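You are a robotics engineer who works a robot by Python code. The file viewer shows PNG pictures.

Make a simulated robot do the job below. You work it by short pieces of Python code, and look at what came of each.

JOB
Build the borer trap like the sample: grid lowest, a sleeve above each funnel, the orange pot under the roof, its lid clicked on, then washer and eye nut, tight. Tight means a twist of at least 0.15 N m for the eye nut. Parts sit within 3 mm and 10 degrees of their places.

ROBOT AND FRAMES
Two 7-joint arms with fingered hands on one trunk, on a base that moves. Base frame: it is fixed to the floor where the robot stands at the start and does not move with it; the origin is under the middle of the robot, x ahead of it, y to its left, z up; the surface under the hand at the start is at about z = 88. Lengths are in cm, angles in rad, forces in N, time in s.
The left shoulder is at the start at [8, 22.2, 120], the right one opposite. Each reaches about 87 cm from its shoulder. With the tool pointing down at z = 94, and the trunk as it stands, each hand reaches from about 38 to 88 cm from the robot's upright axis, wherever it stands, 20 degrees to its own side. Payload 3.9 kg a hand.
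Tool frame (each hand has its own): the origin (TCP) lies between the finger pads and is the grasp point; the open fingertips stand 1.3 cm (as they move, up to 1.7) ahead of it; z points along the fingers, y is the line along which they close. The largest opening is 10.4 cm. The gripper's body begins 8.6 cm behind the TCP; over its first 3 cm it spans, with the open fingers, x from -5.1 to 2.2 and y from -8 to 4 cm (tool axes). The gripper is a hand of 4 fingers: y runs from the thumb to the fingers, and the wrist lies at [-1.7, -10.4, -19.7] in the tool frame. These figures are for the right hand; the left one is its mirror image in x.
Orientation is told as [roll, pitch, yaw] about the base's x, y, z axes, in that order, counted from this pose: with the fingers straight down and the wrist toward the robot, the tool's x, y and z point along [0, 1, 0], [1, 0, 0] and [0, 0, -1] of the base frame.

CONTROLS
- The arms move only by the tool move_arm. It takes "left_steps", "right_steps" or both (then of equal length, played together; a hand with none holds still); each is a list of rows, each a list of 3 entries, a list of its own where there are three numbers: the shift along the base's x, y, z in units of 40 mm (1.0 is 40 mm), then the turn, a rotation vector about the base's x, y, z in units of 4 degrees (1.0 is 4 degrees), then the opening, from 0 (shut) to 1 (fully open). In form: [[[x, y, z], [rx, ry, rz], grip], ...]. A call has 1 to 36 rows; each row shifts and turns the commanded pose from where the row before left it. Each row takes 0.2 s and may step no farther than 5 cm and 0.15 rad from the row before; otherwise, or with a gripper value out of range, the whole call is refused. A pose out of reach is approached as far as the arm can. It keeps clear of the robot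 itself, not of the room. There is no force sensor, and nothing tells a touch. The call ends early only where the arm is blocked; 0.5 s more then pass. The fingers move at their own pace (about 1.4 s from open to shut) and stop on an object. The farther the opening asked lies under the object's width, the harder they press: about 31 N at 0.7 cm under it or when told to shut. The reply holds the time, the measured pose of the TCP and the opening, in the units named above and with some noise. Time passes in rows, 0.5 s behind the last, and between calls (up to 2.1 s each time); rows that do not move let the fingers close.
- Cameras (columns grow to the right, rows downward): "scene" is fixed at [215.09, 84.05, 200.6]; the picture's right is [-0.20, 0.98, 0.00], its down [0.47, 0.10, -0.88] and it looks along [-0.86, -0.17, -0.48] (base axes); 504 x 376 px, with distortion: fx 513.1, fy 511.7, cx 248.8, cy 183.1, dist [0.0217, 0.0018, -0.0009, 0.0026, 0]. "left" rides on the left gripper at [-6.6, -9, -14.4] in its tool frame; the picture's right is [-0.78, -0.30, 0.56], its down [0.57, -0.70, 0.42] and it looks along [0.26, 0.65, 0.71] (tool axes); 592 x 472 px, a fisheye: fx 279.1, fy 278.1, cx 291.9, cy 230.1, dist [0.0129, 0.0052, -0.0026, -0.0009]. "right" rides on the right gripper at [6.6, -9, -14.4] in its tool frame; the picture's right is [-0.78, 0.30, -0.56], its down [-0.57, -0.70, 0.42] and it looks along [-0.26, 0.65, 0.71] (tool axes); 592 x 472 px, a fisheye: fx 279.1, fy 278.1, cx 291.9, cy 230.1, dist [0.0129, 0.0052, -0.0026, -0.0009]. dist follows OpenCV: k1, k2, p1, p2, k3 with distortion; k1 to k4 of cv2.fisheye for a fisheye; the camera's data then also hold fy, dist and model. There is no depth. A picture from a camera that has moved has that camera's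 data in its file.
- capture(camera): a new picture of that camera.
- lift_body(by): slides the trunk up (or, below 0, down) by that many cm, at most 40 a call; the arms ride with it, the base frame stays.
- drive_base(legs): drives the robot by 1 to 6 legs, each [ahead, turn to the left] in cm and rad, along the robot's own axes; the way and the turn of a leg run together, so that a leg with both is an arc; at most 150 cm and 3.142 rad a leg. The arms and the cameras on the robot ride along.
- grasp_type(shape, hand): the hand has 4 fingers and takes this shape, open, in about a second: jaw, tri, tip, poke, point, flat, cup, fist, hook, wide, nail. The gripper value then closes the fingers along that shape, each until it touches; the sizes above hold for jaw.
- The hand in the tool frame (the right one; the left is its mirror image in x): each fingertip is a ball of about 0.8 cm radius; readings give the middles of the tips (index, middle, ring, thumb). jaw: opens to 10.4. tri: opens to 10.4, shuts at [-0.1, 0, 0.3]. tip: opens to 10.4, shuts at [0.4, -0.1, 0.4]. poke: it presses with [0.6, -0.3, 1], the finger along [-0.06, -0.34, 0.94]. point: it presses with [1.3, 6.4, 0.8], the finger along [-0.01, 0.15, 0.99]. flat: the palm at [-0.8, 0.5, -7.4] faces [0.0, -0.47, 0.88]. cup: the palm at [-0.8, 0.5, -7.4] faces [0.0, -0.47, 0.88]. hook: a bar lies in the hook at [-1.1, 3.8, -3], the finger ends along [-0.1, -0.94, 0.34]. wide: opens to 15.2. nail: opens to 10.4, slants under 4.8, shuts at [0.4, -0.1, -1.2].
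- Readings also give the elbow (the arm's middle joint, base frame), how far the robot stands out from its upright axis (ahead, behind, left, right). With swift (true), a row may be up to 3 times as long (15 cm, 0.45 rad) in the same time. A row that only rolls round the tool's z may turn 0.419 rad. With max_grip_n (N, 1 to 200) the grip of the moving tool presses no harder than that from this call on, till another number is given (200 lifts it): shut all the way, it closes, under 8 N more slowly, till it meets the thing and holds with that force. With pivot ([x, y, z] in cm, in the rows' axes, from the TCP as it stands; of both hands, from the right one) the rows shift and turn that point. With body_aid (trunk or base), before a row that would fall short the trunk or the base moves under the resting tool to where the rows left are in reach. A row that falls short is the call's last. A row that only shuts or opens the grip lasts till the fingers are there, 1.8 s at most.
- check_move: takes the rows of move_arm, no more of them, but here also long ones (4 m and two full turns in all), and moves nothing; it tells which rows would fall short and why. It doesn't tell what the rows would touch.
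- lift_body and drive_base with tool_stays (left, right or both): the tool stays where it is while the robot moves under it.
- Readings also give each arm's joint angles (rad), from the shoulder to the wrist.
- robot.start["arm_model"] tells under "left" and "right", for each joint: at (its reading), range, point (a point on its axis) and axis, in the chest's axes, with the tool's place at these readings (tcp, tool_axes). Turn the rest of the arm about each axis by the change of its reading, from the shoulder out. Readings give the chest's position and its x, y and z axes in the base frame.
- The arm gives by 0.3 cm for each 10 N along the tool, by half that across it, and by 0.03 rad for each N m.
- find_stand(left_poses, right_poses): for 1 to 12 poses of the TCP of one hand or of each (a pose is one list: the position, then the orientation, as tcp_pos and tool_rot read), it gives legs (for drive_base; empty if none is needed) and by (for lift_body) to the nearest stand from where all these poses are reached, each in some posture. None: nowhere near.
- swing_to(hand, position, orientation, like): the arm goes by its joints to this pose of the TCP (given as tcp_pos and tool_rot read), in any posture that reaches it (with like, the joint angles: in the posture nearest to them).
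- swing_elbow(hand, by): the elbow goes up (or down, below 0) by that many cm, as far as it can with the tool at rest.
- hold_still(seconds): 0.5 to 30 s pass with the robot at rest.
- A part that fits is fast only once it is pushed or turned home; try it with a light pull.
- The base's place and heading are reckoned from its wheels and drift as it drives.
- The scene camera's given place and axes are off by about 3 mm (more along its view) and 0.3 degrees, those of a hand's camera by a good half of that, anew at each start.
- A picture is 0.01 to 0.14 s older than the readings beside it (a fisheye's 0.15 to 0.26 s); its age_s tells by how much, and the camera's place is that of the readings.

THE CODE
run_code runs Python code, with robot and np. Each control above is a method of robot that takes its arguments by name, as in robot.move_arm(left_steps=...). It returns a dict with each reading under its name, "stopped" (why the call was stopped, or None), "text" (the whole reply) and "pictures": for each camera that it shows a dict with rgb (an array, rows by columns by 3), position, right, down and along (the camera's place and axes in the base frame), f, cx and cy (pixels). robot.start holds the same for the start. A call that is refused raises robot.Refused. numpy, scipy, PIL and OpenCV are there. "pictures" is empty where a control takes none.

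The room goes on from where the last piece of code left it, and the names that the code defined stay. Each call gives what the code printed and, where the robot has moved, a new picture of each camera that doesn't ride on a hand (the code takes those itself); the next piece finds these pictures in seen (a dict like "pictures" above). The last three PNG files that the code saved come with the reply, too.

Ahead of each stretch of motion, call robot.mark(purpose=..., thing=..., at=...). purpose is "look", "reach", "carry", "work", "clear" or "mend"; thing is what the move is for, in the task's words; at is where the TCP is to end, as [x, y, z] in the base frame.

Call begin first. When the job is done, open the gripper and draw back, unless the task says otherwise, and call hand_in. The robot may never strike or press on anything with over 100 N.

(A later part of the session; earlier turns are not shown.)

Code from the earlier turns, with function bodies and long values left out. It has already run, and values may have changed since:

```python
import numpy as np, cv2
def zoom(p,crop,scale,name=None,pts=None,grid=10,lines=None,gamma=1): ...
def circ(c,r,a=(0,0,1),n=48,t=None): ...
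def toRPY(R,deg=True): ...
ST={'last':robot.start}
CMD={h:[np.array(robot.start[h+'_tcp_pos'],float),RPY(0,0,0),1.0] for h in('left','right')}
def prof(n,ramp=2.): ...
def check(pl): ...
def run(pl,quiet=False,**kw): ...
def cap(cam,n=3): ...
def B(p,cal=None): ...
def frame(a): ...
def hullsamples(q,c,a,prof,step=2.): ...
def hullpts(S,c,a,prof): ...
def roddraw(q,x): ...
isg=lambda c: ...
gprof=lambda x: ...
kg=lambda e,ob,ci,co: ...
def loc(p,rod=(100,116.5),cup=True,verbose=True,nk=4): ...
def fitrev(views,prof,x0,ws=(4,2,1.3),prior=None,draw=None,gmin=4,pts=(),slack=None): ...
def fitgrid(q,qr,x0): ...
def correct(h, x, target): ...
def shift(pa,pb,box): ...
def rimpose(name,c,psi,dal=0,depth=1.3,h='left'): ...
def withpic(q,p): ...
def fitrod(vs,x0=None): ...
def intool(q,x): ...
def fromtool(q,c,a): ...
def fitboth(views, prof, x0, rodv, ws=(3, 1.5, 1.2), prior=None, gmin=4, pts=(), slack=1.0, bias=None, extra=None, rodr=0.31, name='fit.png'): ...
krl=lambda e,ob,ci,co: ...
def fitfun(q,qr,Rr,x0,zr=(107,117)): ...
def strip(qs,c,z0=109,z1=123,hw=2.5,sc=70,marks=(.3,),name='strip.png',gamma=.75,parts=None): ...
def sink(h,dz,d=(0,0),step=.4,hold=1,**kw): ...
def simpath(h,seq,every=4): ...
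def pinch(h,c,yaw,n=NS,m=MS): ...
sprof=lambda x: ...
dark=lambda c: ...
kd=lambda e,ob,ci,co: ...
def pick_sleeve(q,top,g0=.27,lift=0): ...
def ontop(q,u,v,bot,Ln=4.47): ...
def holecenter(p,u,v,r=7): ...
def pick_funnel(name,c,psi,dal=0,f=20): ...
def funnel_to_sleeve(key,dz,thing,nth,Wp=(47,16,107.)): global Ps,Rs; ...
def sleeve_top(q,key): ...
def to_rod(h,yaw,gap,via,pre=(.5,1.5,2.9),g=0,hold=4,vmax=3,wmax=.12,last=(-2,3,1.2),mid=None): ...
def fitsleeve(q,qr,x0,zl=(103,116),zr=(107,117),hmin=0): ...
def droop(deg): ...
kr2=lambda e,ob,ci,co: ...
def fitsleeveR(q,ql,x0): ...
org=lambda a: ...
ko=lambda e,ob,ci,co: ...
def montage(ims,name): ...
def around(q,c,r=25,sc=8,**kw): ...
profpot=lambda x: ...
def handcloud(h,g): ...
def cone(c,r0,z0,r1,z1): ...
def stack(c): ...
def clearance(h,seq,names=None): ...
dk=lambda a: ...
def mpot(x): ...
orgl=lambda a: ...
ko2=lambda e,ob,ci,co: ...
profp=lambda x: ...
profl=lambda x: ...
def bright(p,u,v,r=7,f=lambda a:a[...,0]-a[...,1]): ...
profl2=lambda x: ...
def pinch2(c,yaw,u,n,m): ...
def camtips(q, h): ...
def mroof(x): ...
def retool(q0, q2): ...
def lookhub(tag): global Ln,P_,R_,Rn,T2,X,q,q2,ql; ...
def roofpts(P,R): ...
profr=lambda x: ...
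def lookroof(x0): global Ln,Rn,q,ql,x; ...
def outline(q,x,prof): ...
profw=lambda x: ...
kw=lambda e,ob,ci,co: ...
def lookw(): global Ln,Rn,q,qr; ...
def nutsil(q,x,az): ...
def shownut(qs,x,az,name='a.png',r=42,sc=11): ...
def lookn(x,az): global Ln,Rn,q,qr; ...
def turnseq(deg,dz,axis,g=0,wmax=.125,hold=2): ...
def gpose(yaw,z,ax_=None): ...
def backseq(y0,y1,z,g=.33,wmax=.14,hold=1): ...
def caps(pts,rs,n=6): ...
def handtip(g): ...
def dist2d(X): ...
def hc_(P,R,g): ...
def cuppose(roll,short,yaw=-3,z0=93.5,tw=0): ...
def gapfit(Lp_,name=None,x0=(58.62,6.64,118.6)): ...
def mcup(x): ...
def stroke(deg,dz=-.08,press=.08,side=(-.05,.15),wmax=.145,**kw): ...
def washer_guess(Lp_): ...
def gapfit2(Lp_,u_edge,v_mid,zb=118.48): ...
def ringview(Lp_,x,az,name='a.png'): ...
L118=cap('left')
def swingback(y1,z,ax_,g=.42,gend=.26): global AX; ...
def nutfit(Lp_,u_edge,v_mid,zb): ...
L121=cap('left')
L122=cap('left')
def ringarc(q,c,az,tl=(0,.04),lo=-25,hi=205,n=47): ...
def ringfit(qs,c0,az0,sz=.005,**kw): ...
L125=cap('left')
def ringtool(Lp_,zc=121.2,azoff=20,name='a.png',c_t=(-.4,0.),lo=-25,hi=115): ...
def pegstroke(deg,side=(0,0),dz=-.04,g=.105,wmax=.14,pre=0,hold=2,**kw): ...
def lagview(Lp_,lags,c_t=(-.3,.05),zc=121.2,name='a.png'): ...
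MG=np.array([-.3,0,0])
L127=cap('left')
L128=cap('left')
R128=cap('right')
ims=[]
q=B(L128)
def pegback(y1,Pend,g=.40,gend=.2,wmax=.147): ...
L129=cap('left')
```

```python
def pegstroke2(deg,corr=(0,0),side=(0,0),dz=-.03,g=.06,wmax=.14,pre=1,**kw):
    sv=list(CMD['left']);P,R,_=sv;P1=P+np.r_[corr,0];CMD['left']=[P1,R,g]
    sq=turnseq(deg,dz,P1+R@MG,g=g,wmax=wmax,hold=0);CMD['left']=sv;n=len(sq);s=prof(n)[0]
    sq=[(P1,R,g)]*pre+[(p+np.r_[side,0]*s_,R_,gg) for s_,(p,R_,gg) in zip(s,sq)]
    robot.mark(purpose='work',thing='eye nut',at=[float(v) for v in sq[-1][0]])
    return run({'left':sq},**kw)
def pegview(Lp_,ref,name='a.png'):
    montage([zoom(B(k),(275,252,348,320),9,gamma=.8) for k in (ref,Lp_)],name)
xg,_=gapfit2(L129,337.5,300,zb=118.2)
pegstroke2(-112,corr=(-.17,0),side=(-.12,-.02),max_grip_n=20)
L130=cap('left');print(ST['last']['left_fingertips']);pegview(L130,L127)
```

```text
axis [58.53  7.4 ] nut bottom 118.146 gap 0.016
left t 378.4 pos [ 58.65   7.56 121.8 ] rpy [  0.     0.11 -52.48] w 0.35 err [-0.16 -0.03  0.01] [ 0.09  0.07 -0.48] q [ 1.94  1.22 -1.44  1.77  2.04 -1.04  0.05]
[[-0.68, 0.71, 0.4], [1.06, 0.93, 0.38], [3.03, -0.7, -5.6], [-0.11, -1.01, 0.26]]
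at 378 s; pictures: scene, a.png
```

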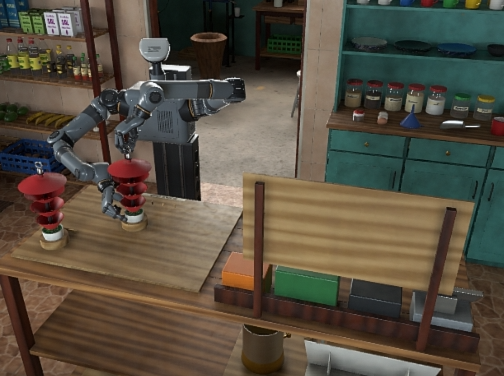

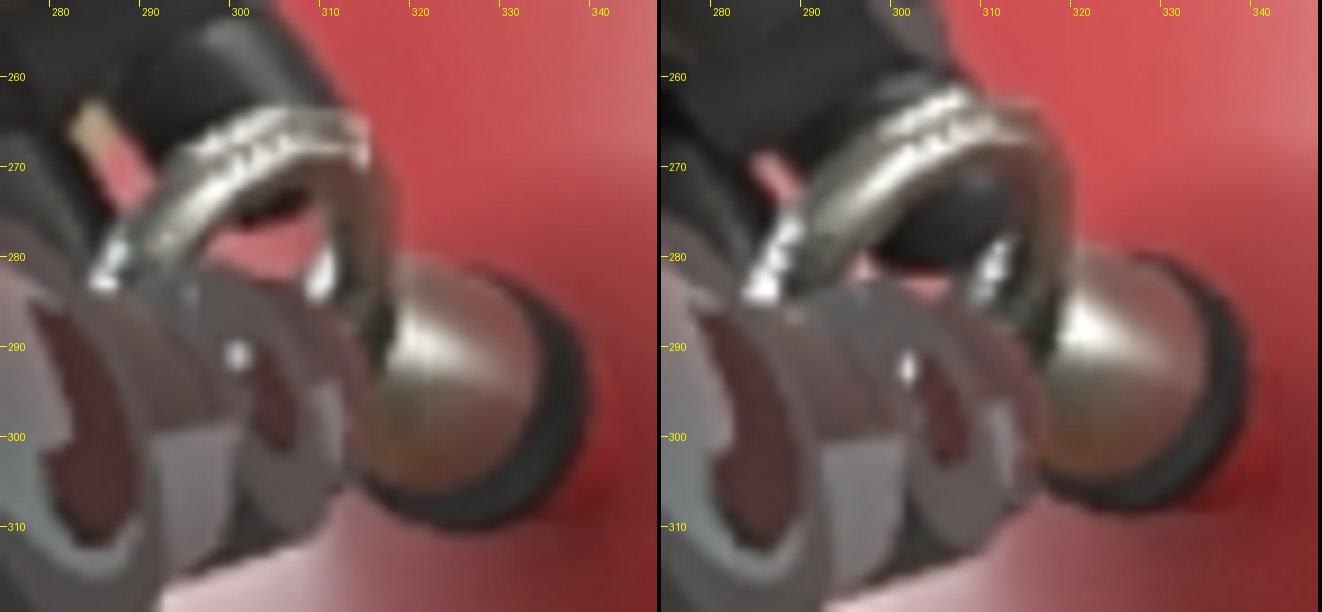

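```python
pegstroke2(-70,side=(0,.1),pre=0)
L131=cap('left');print(ST['last']['left_fingertips']);pegview(L131,L128)
R131=cap('right');montage([zoom(B(k),(170,190,340,380),4,gamma=.7) for k in (R128,R131)],'b.png')
```

```text
left t 381.0 pos [ 58.83   7.41 121.86] rpy [  -0.17    0.06 -122.61] w 0.38 err [0.01 0.06 0.1 ] [ 0.14  0.11 -0.61] q [ 1.79  0.76 -1.13  0.99  2.38 -1.83 -1.26]
[[-0.71, 0.79, 0.35], [1.1, 1.01, 0.4], [3.03, -0.7, -5.6], [-0.02, -1.02, 0.2]]
at 381 s; pictures: scene, a.png, b.png
```

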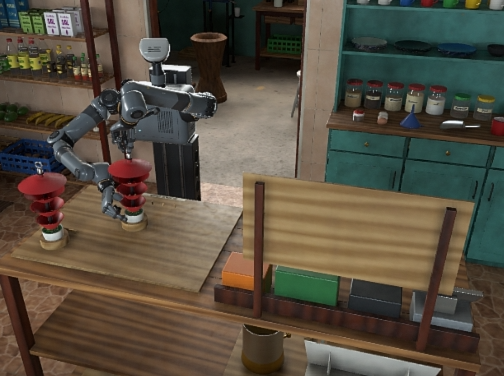

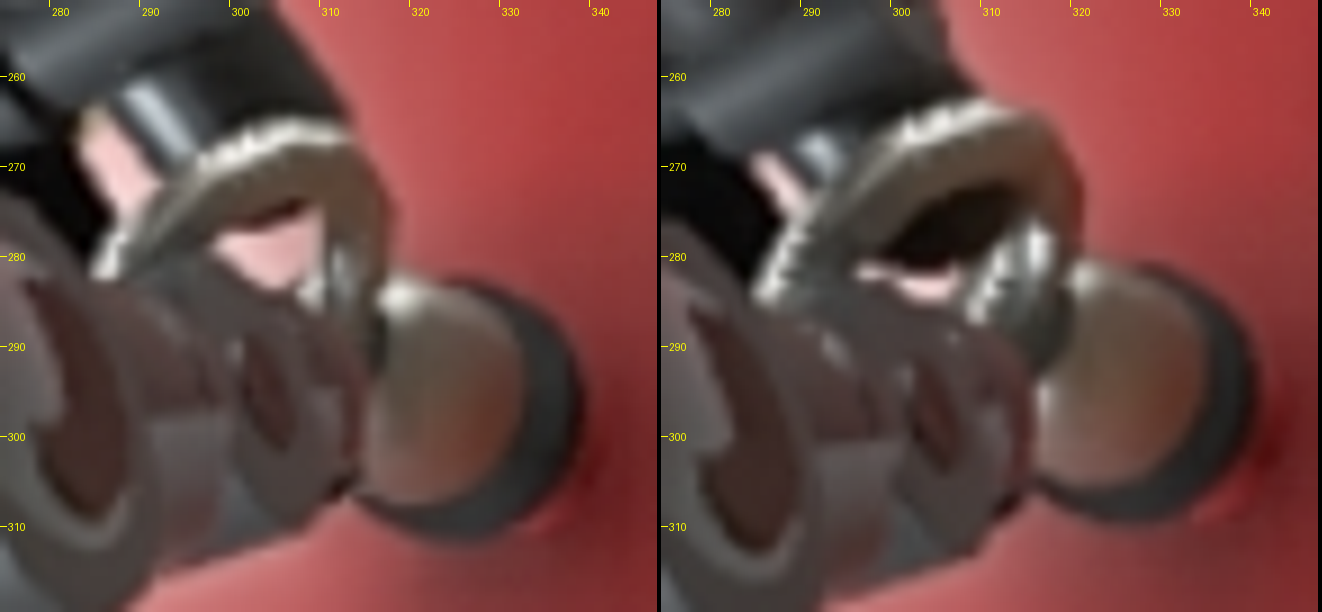

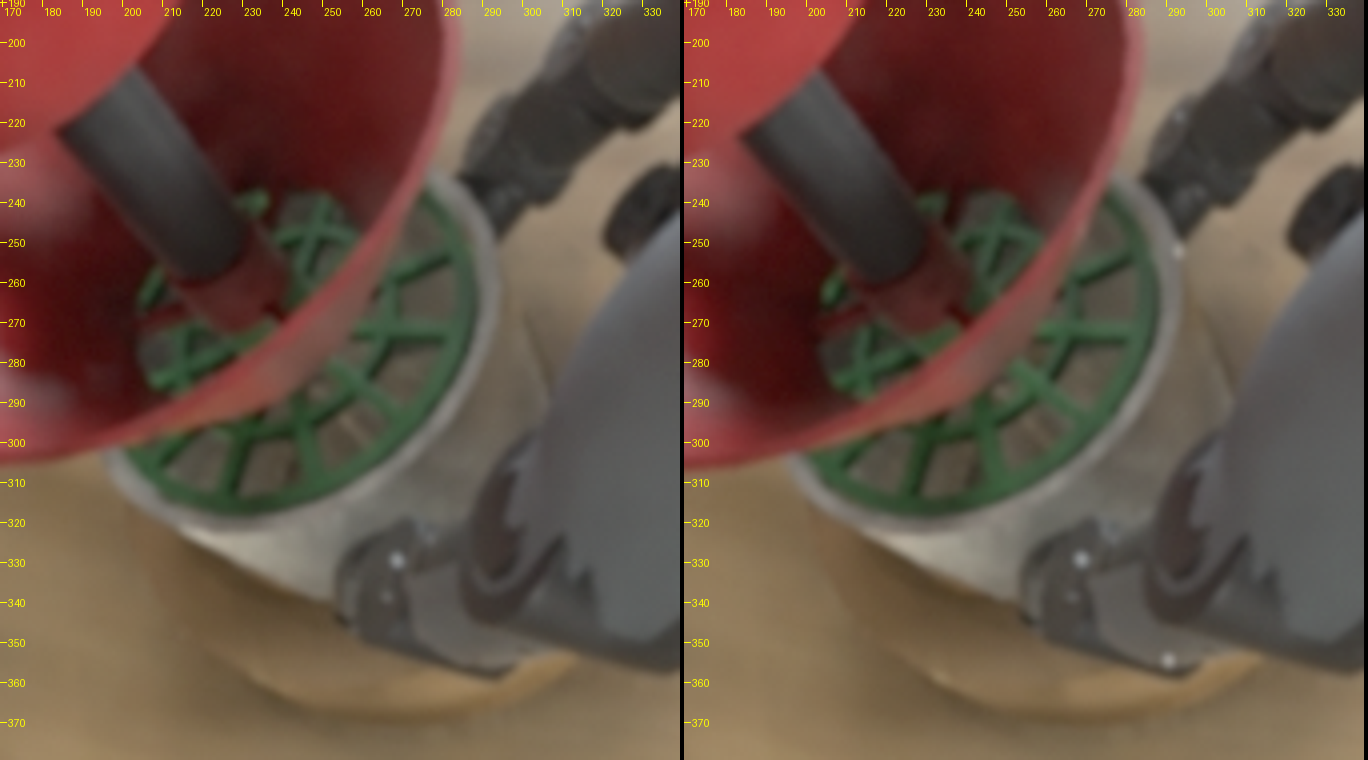

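```python
xg,_=gapfit2(L131,340.7,295,zb=118.35)
pegback(60,[58.47,7.57,121.78])
L132=cap('left');pegview(L132,L125)
```

```text
axis [58.38  7.57] nut bottom 118.334 gap 0.204
rows 25 every row is in reach
left fingertips at the last pose, as now bent (base frame): [[59.4, 7.9, 121.4], [58.0, 9.0, 121.4], [55.5, 8.5, 127.4], [57.9, 6.7, 121.6]]
left t 386.5 pos [ 58.42   7.46 121.68] rpy [-0.06  0.23 59.3 ] w 2.15 err [-0.05 -0.11 -0.1 ] [-0.23  0.07 -0.7 ] q [ 2.27  0.79 -1.79  1.64  1.78 -1.75  2.14]
at 386 s; pictures: scene, a.png
```

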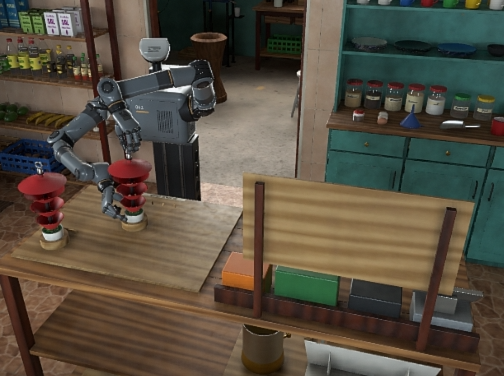

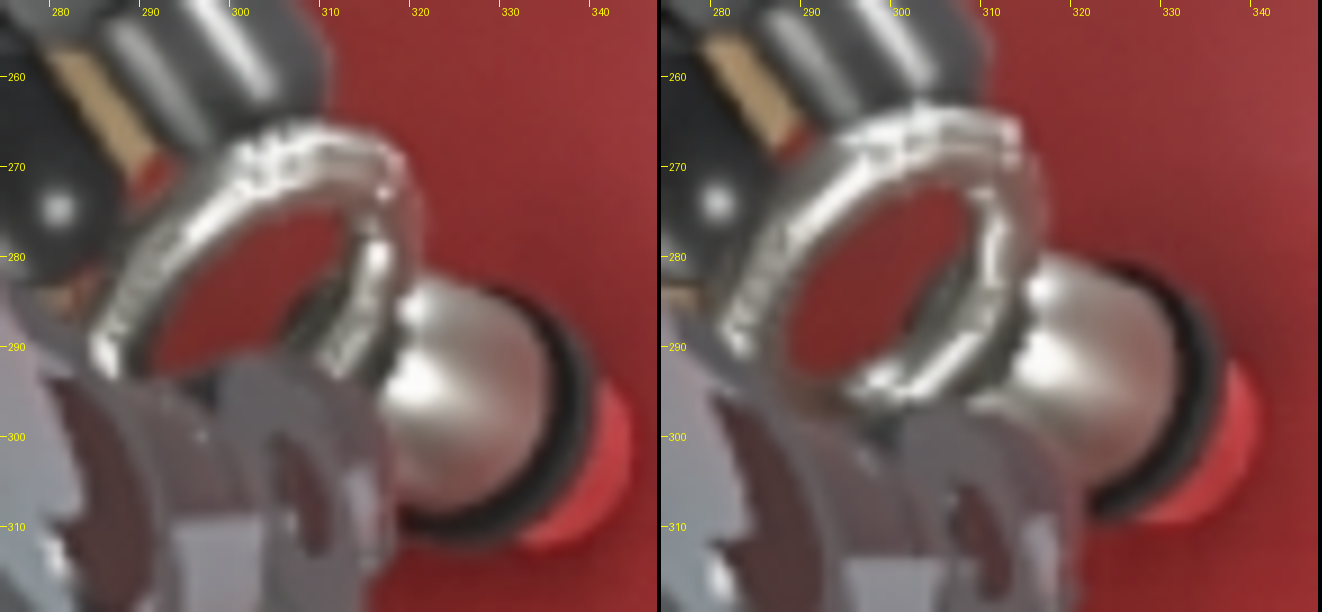

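```python
xg,_=gapfit2(L132,337.3,294,zb=118.15)
pegstroke2(-92,corr=(.08,.27),side=(-.14,-.1))
L133=cap('left');print(ST['last']['left_fingertips']);pegview(L133,L130)
R133=cap('right');montage([zoom(B(k),(170,190,340,380),4,gamma=.7) for k in (R131,R133)],'b.png')
```

```text
axis [58.66  7.49] nut bottom 118.205 gap 0.075
left t 390.0 pos [ 58.82   7.75 121.81] rpy [  0.17  -0.06 -32.49] w 0.46 err [-0.01 -0.09  0.06] [ 0.11 -0.14 -0.49] q [ 2.04  1.25 -1.56  1.89  1.8  -1.02  0.55]
[[-0.78, 1.03, 0.47], [1.07, 0.93, 0.4], [3.06, -0.71, -5.69], [-0.05, -1.05, 0.38]]
at 390 s; pictures: scene, a.png, b.png
```

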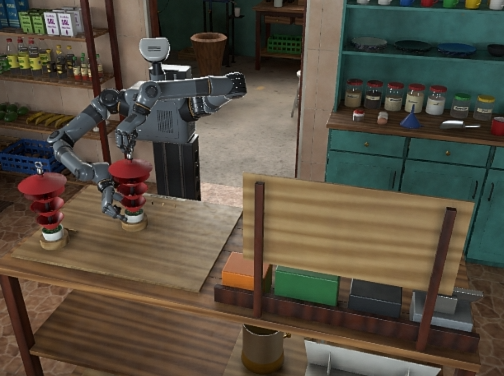

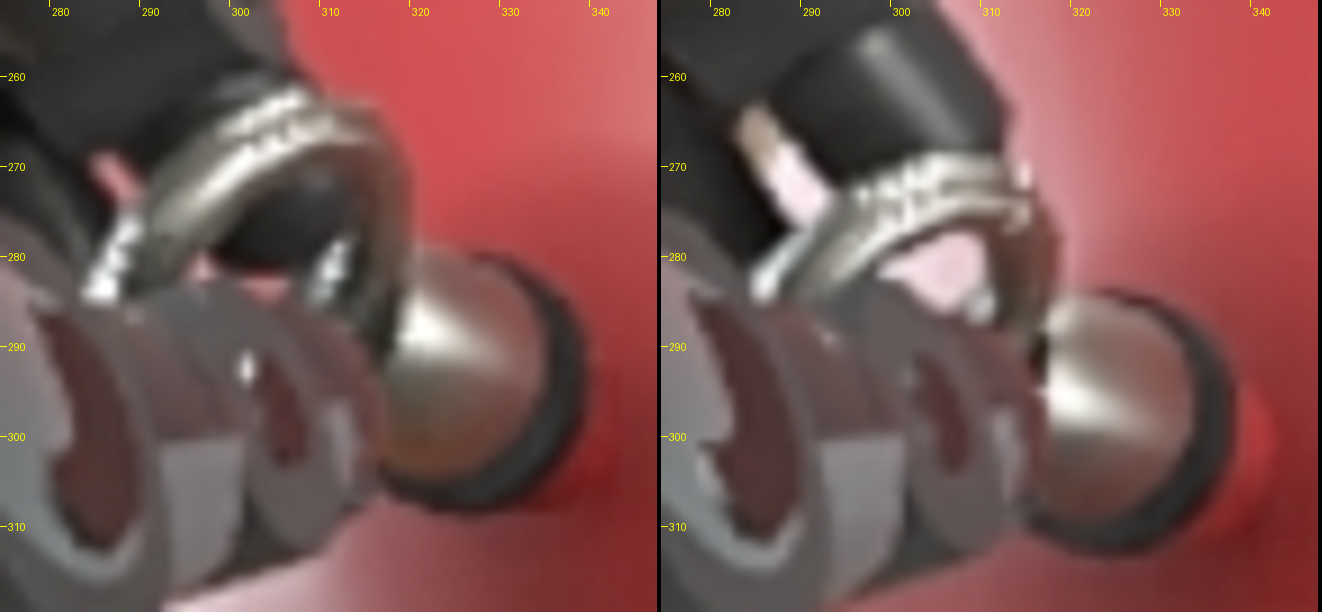

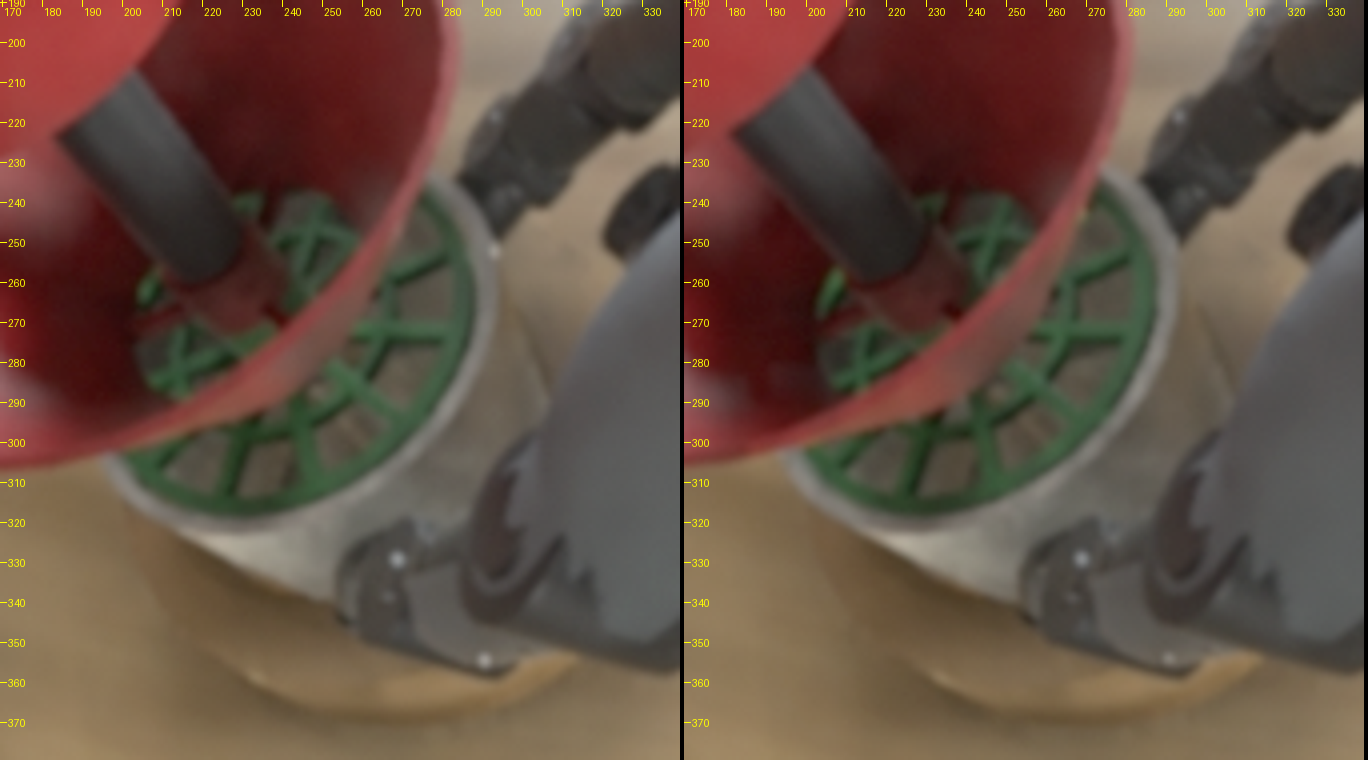

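```python
pegstroke2(-90,side=(-.12,.08),pre=0)
L134=cap('left');print(ST['last']['left_fingertips']);pegview(L134,L131)
R134=cap('right');montage([zoom(B(k),(170,190,340,380),4,gamma=.7) for k in (R133,R134)],'b.png')
```

```text
left t 393.2 pos [ 58.99   7.53 121.63] rpy [   0.17   -0.23 -122.56] w 0.34 err [ 0.19  0.02 -0.09] [-0.29 -0.02 -0.56] q [ 1.78  0.76 -1.13  1.    2.38 -1.81 -1.26]
[[-0.78, 1.03, 0.47], [1.07, 0.93, 0.4], [3.02, -0.67, -5.46], [0.0, -1.26, 0.32]]
at 393 s; pictures: scene, a.png, b.png
```

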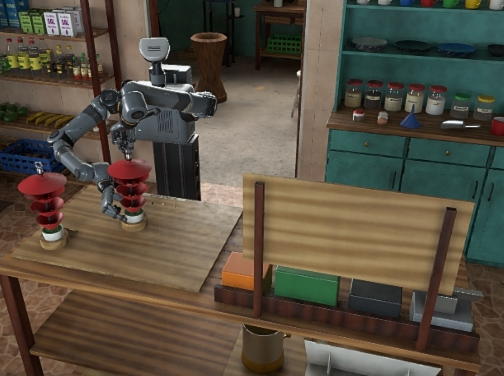

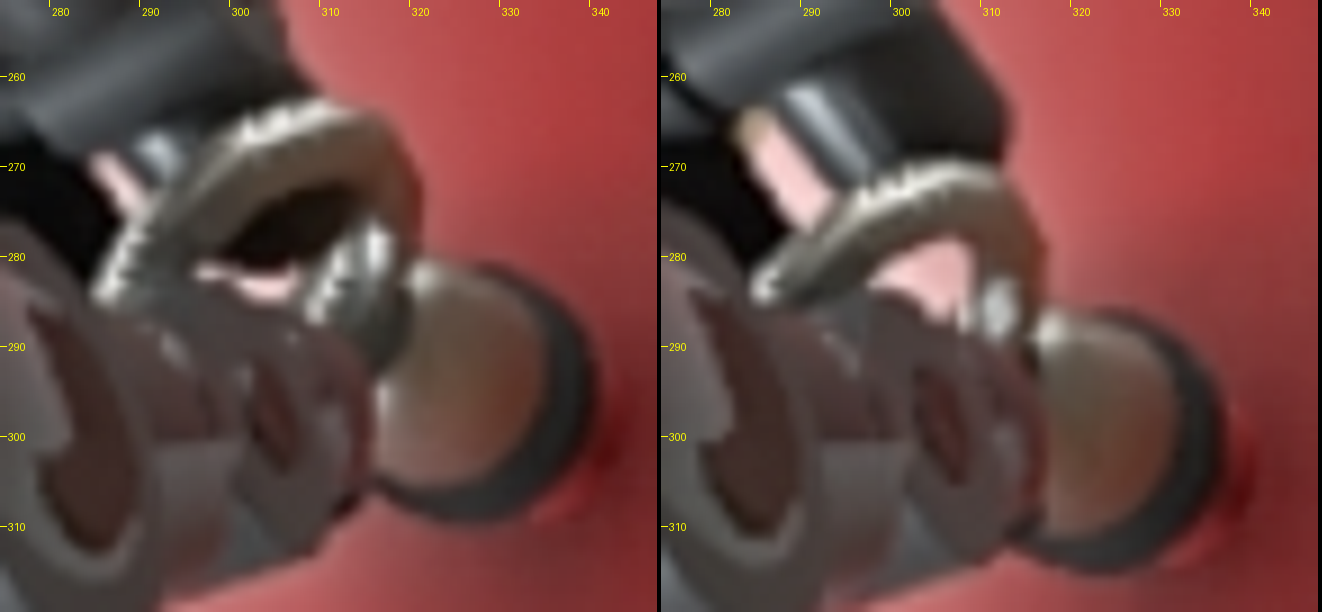

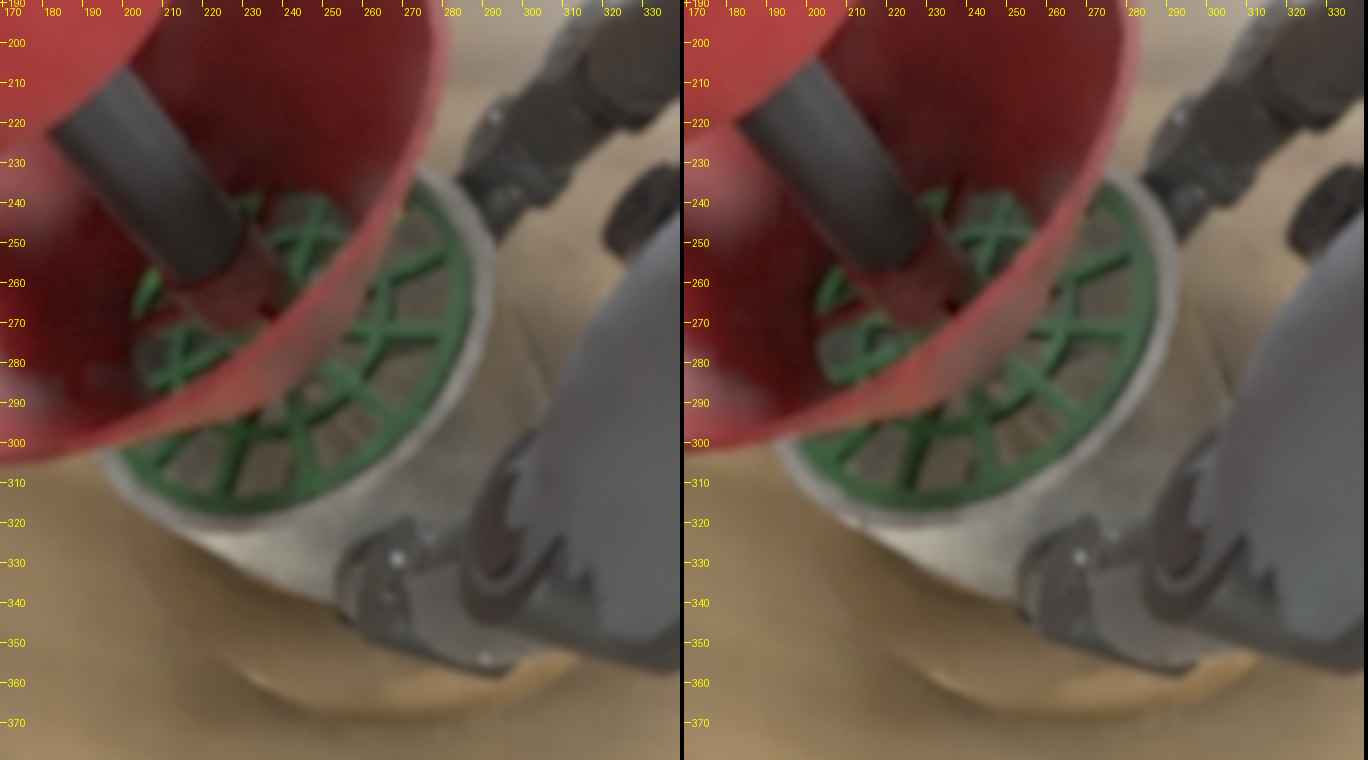

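```python
xg,_=gapfit2(L134,338,299,zb=118.3)
pegback(60,[58.52,7.78,121.76])
L135=cap('left');pegview(L135,L125)
```

```text
axis [58.91  7.68] nut bottom 118.262 gap 0.132
rows 25 every row is in reach
left fingertips at the last pose, as now bent (base frame): [[59.8, 8.3, 121.4], [58.0, 9.1, 121.4], [55.6, 8.7, 127.3], [57.9, 6.8, 121.5]]
left t 398.5 pos [ 58.65   7.7  121.85] rpy [ 0.17  0.23 59.64] w 2.27 err [ 0.13 -0.08  0.09] [-0.11  0.26 -0.36] q [ 2.29  0.79 -1.81  1.63  1.8  -1.74  2.13]
at 398 s; pictures: scene, a.png
```

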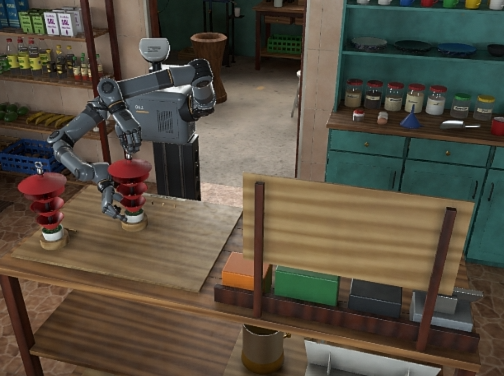

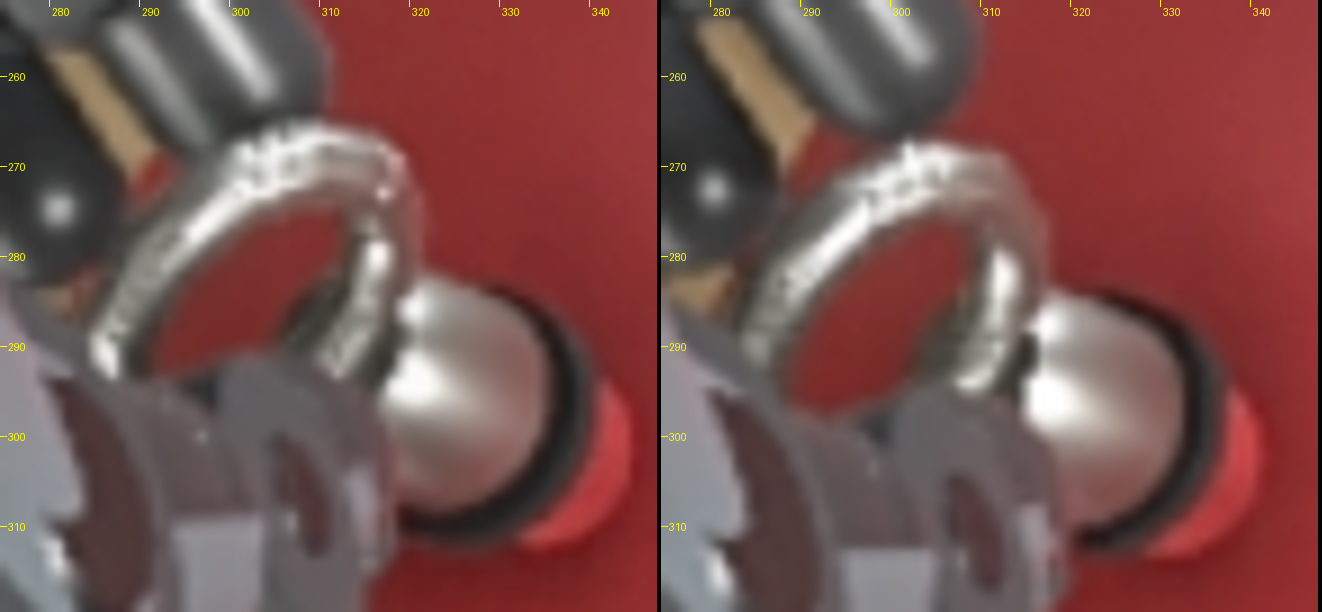

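```python
xg,_=gapfit2(L135,337.3,298,zb=118.15)
pegstroke2(-66,corr=(-.08,.1),side=(-.08,-.05))
L136=cap('left');print(ST['last']['left_fingertips']);pegview(L136,L133)
R136=cap('right');montage([zoom(B(k),(170,190,340,380),4,gamma=.7) for k in (R134,R136)],'b.png')
```

```text
axis [58.65  7.76] nut bottom 118.105 gap -0.025
left t 401.3 pos [ 58.69   7.9  121.76] rpy [ 0.11  0.11 -6.88] w 0.53 err [ 0.04 -0.08  0.03] [ 0.13  0.1  -0.88] q [ 2.16  1.2  -1.69  1.96  1.6  -1.15  1.12]
[[-0.74, 0.77, 0.32], [1.15, 0.93, 0.36], [3.08, -0.62, -5.79], [-0.02, -1.32, 0.41]]
at 401 s; pictures: scene, a.png, b.png
```

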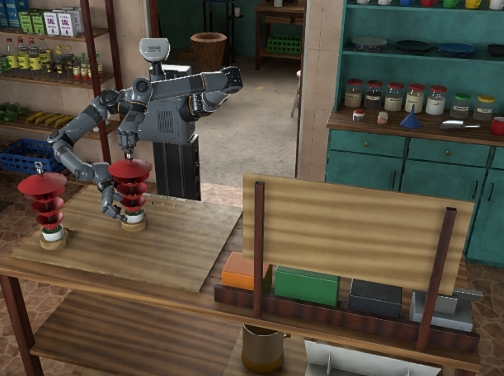

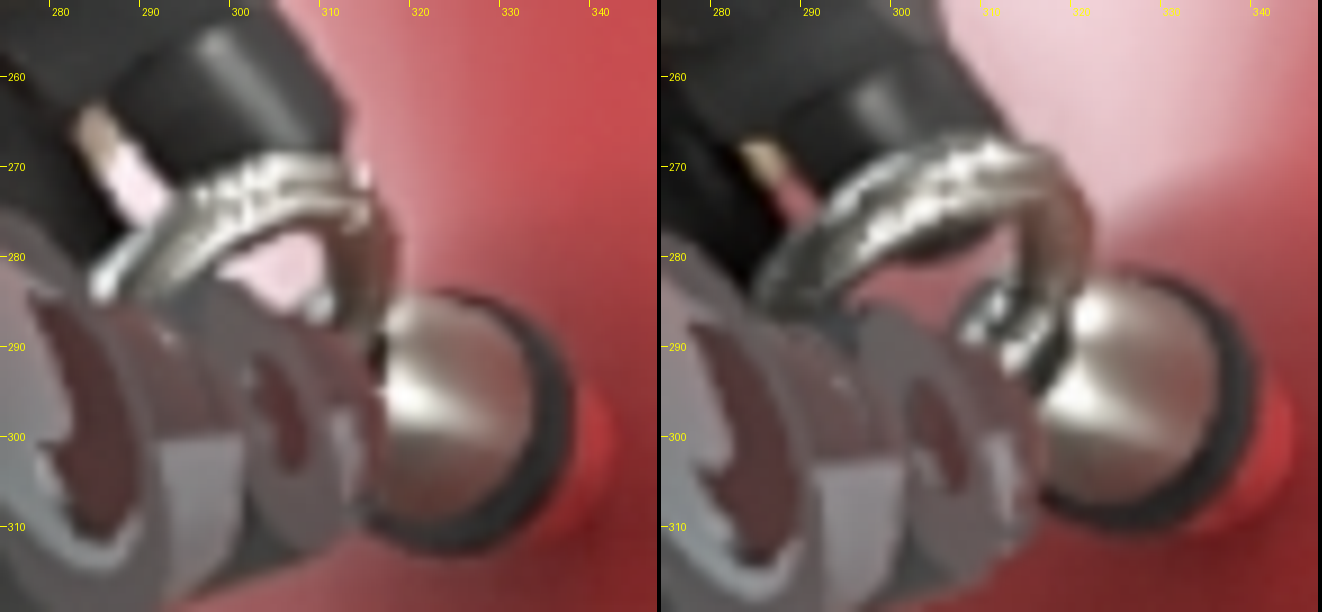

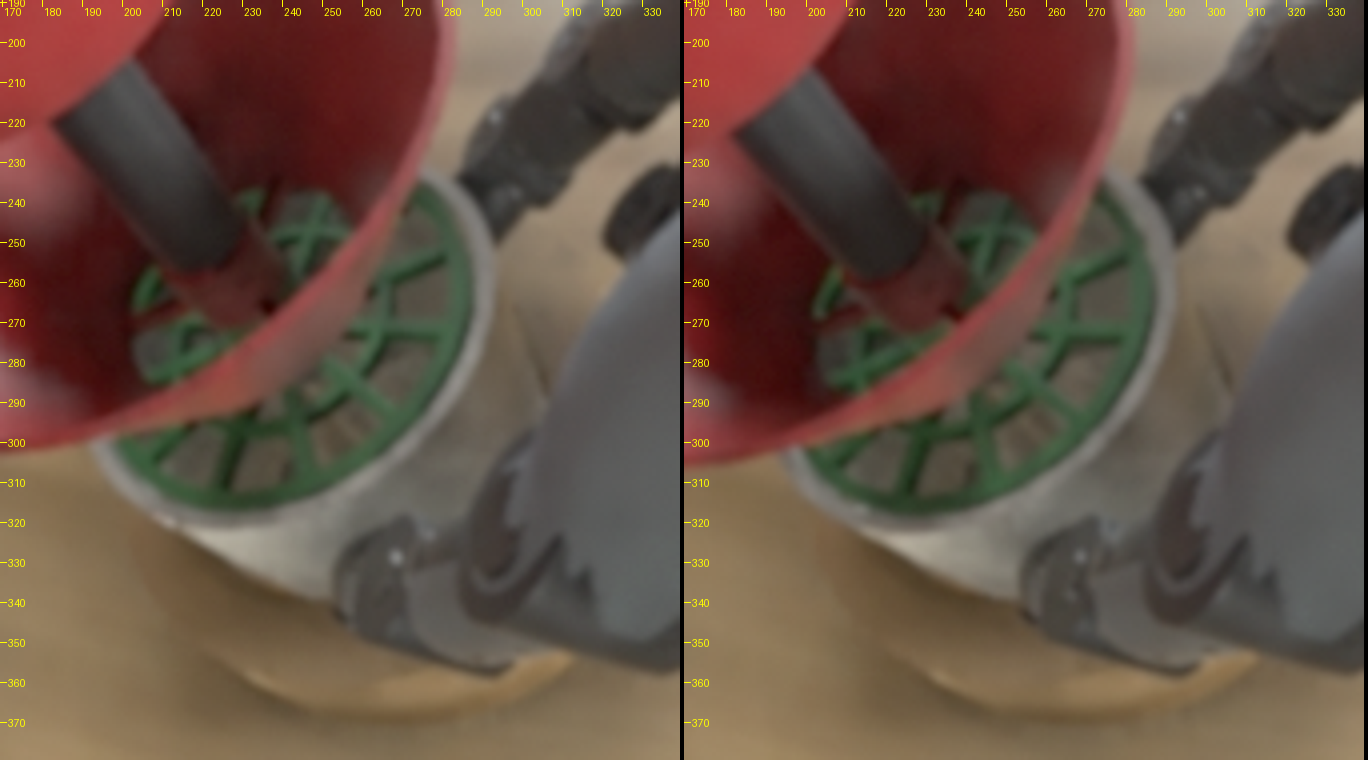

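```python
pegstroke2(-58,side=(-.05,-.1),pre=0)
L137=cap('left');print(ST['last']['left_fingertips']);pegview(L137,L136)
R137=cap('right');montage([zoom(B(k),(170,190,340,380),4,gamma=.7) for k in (R136,R137)],'b.png')
```

```text
left t 404.5 pos [ 58.9    7.95 121.78] rpy [  0.23   0.23 -64.69] w 0.53 err [0.06 0.24 0.08] [ 0.31 -0.11 -0.69] q [ 1.89  1.18 -1.38  1.66  2.17 -1.12 -0.25]
[[-0.73, 0.86, 0.48], [1.15, 0.93, 0.36], [3.05, -0.63, -5.56], [-0.02, -1.32, 0.41]]
at 404 s; pictures: scene, a.png, b.png
```

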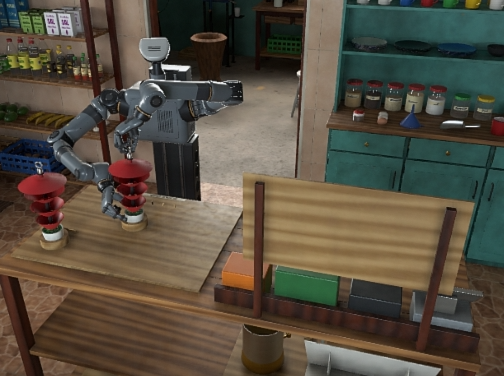

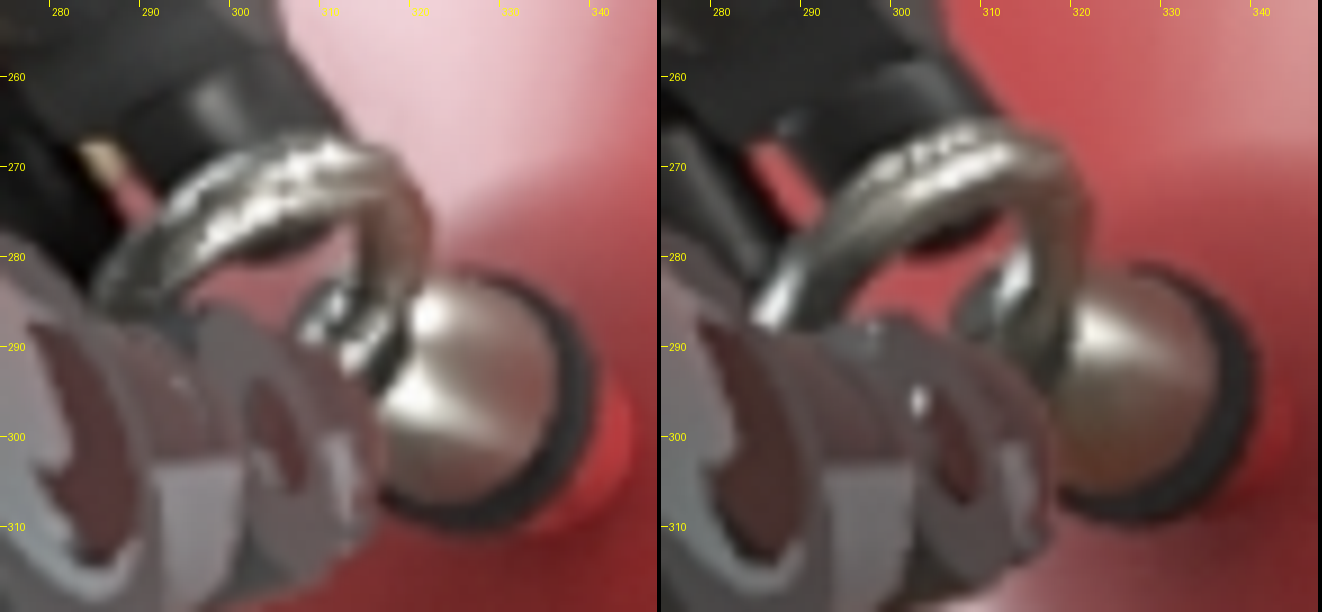

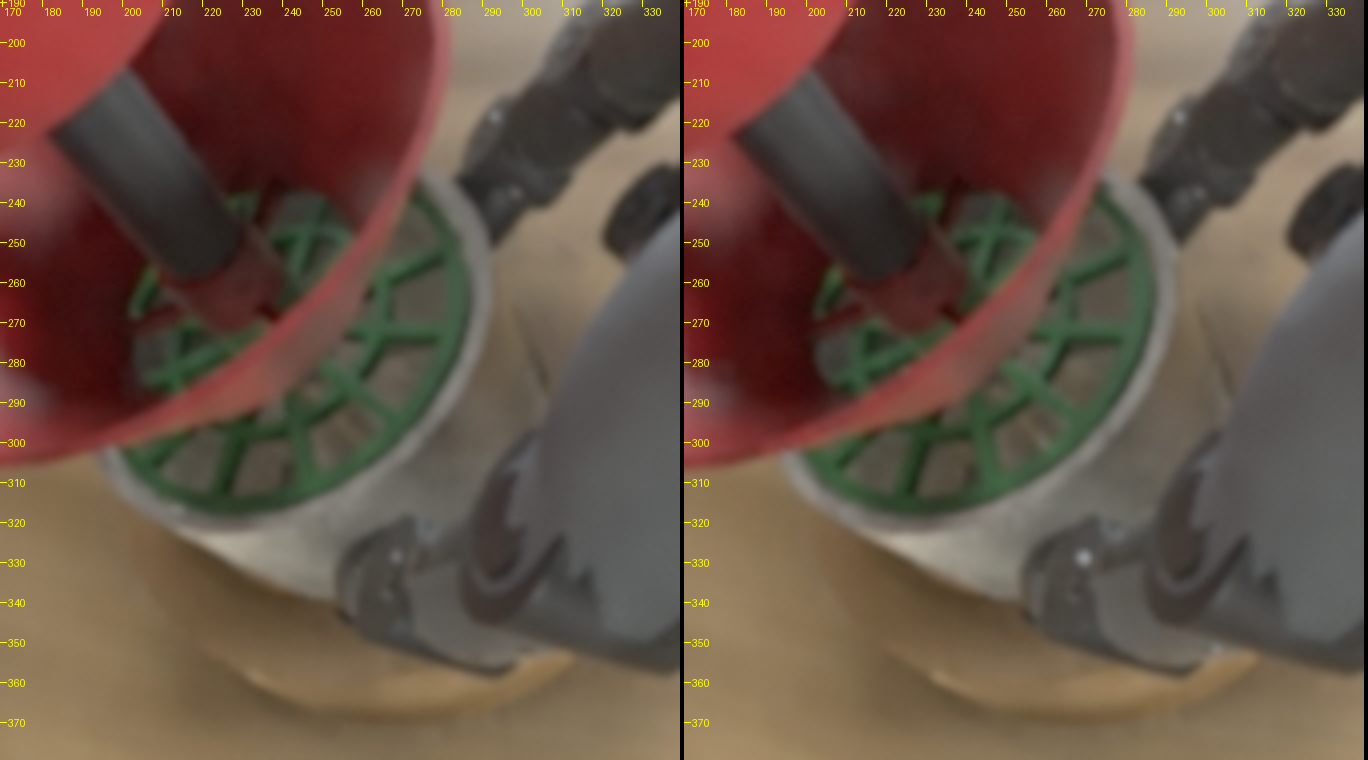

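```python
pegstroke2(-58,side=(-.08,-.02),pre=0)
L138=cap('left');print(ST['last']['left_fingertips']);pegview(L138,L137)
R138=cap('right');montage([zoom(B(k),(170,190,340,380),4,gamma=.7) for k in (R137,R138)],'b.png')
```

```text
left t 406.9 pos [ 58.67   7.41 121.87] rpy [   0.23    0.23 -122.38] w 0.54 err [-0.07  0.01  0.2 ] [ 0.07 -0.32 -0.38] q [ 1.79  0.78 -1.15  1.01  2.39 -1.8  -1.26]
[[-0.76, 0.97, 0.4], [1.15, 0.93, 0.36], [3.05, -0.63, -5.56], [0.0, -1.38, 0.34]]
at 407 s; pictures: scene, a.png, b.png
```

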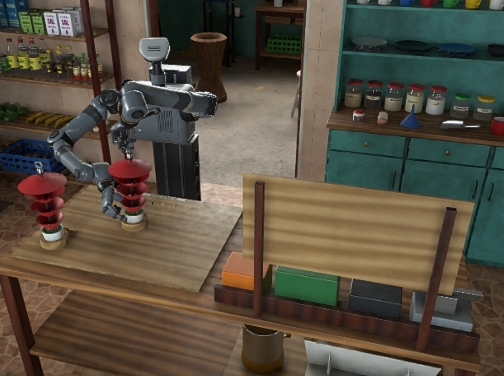

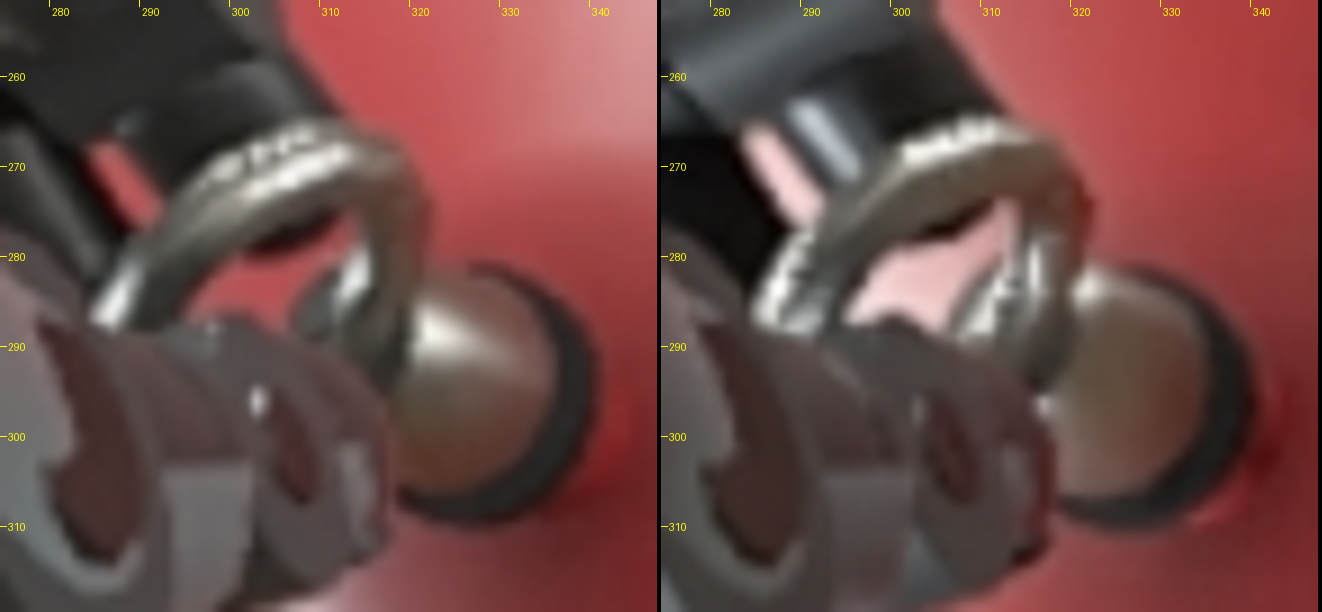

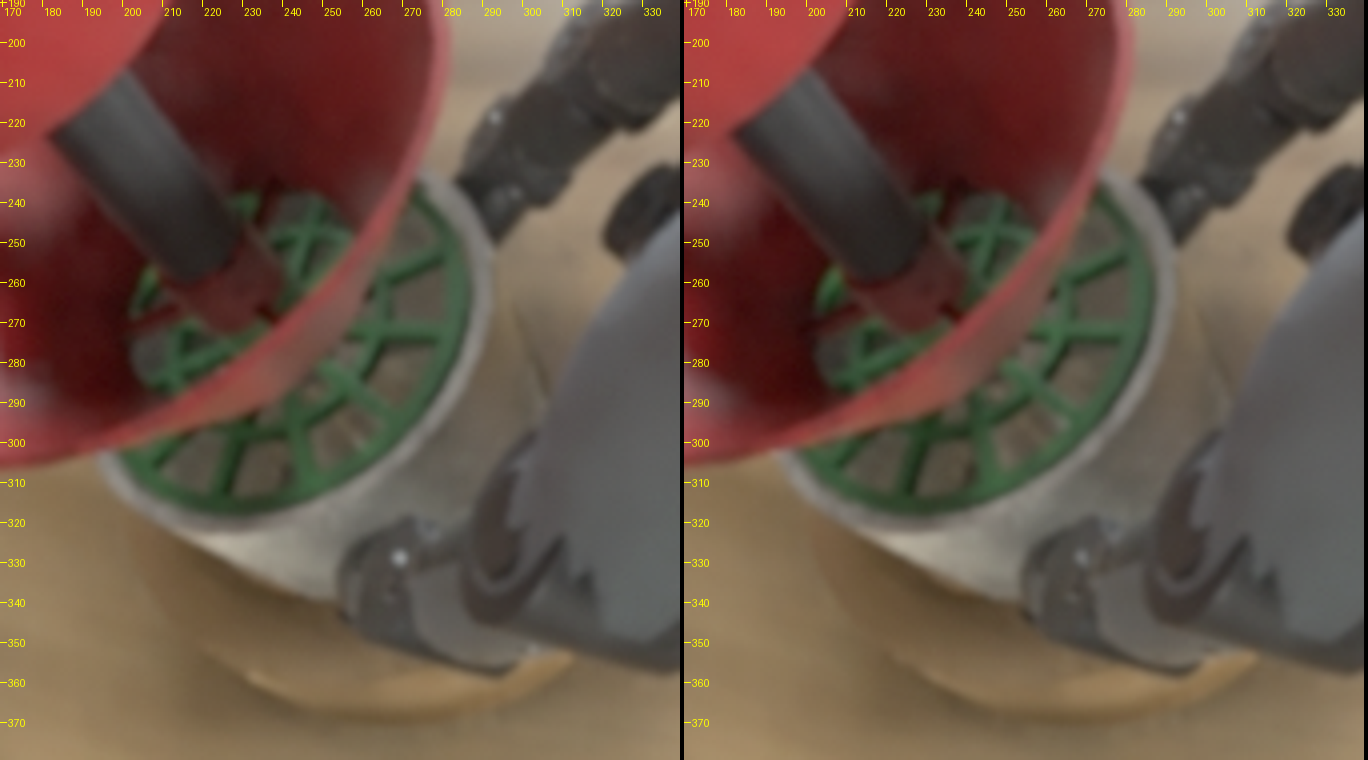

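```python
xg,ig=gapfit2(L138,340.7,296,zb=118.25)
pegback(58,[58.45,7.8,121.72])
L139=cap('left');pegview(L139,L125)
```

```text
axis [58.36  7.57] nut bottom 118.229 gap 0.099
rows 25 every row is in reach
left fingertips at the last pose, as now bent (base frame): [[59.7, 8.2, 121.4], [58.1, 9.3, 121.4], [55.6, 8.9, 127.4], [57.7, 6.7, 121.5]]
left t 412.3 pos [ 58.5    7.87 121.81] rpy [-0.06  0.06 57.35] w 1.89 err [0.05 0.07 0.09] [-0.08 -0.02 -0.65] q [ 2.31  0.81 -1.84  1.66  1.8  -1.7   2.1 ]
at 412 s; pictures: scene, a.png
```

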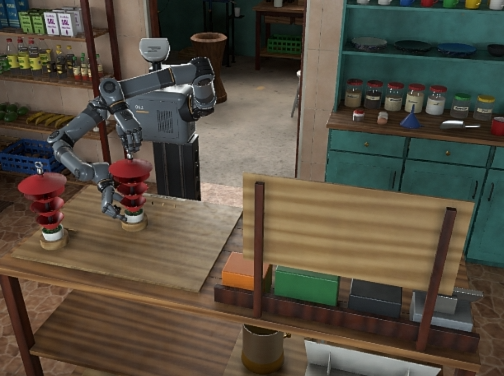

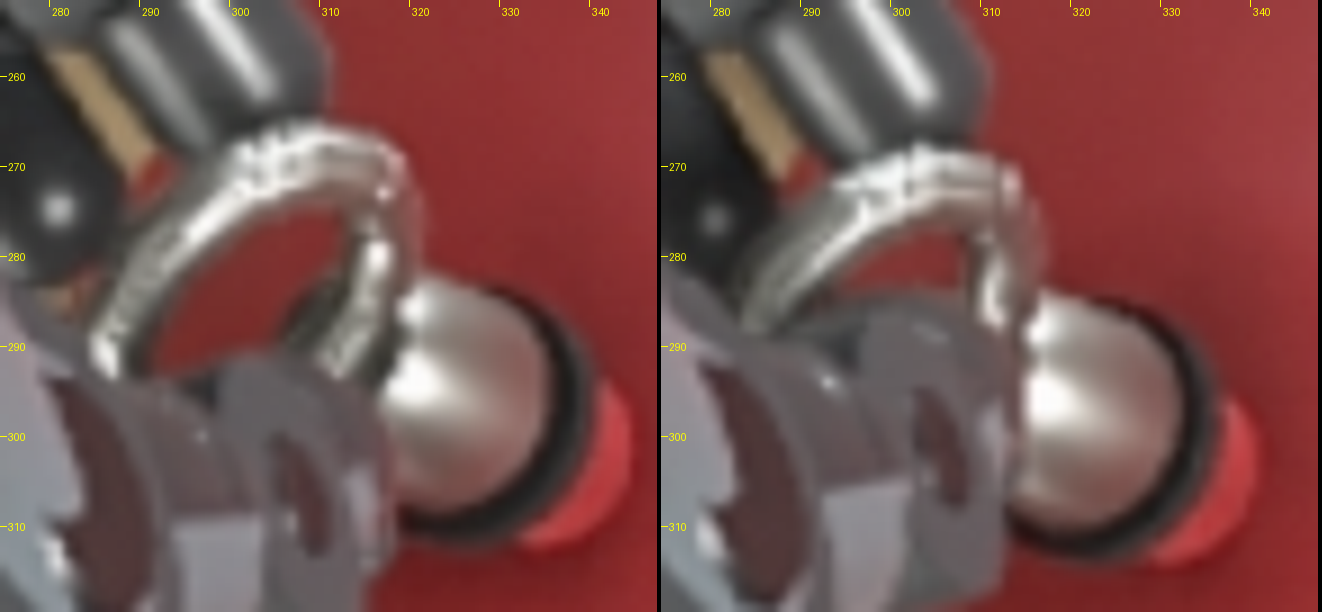

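```python
print(ST['last']['left_fingertips'])
xg,_=gapfit2(L139,337,298,zb=118.1)
pegstroke2(-60,corr=(-.1,.06),side=(-.06,-.05))
L140=cap('left');print(ST['last']['left_fingertips']);pegview(L140,L136)
R140=cap('right');montage([zoom(B(k),(170,190,340,380),4,gamma=.7) for k in (R138,R140)],'b.png')
```

```text
[[-0.89, 1.57, 0.25], [1.1, 1.66, 0.27], [3.05, -0.63, -5.56], [-0.12, -1.24, 0.11]]
axis [58.46  7.96] nut bottom 118.154 gap 0.024
left t 415.0 pos [ 58.64   8.08 121.83] rpy [ 0.17  0.34 -2.58] w 0.53 err [0.09 0.13 0.14] [ 0.19  0.34 -0.58] q [ 2.21  1.18 -1.74  1.96  1.61 -1.17  1.2 ]
[[-0.83, 1.0, 0.4], [1.1, 0.99, 0.3], [2.98, -0.72, -5.65], [-0.09, -0.98, 0.22]]
at 415 s; pictures: scene, a.png, b.png
```

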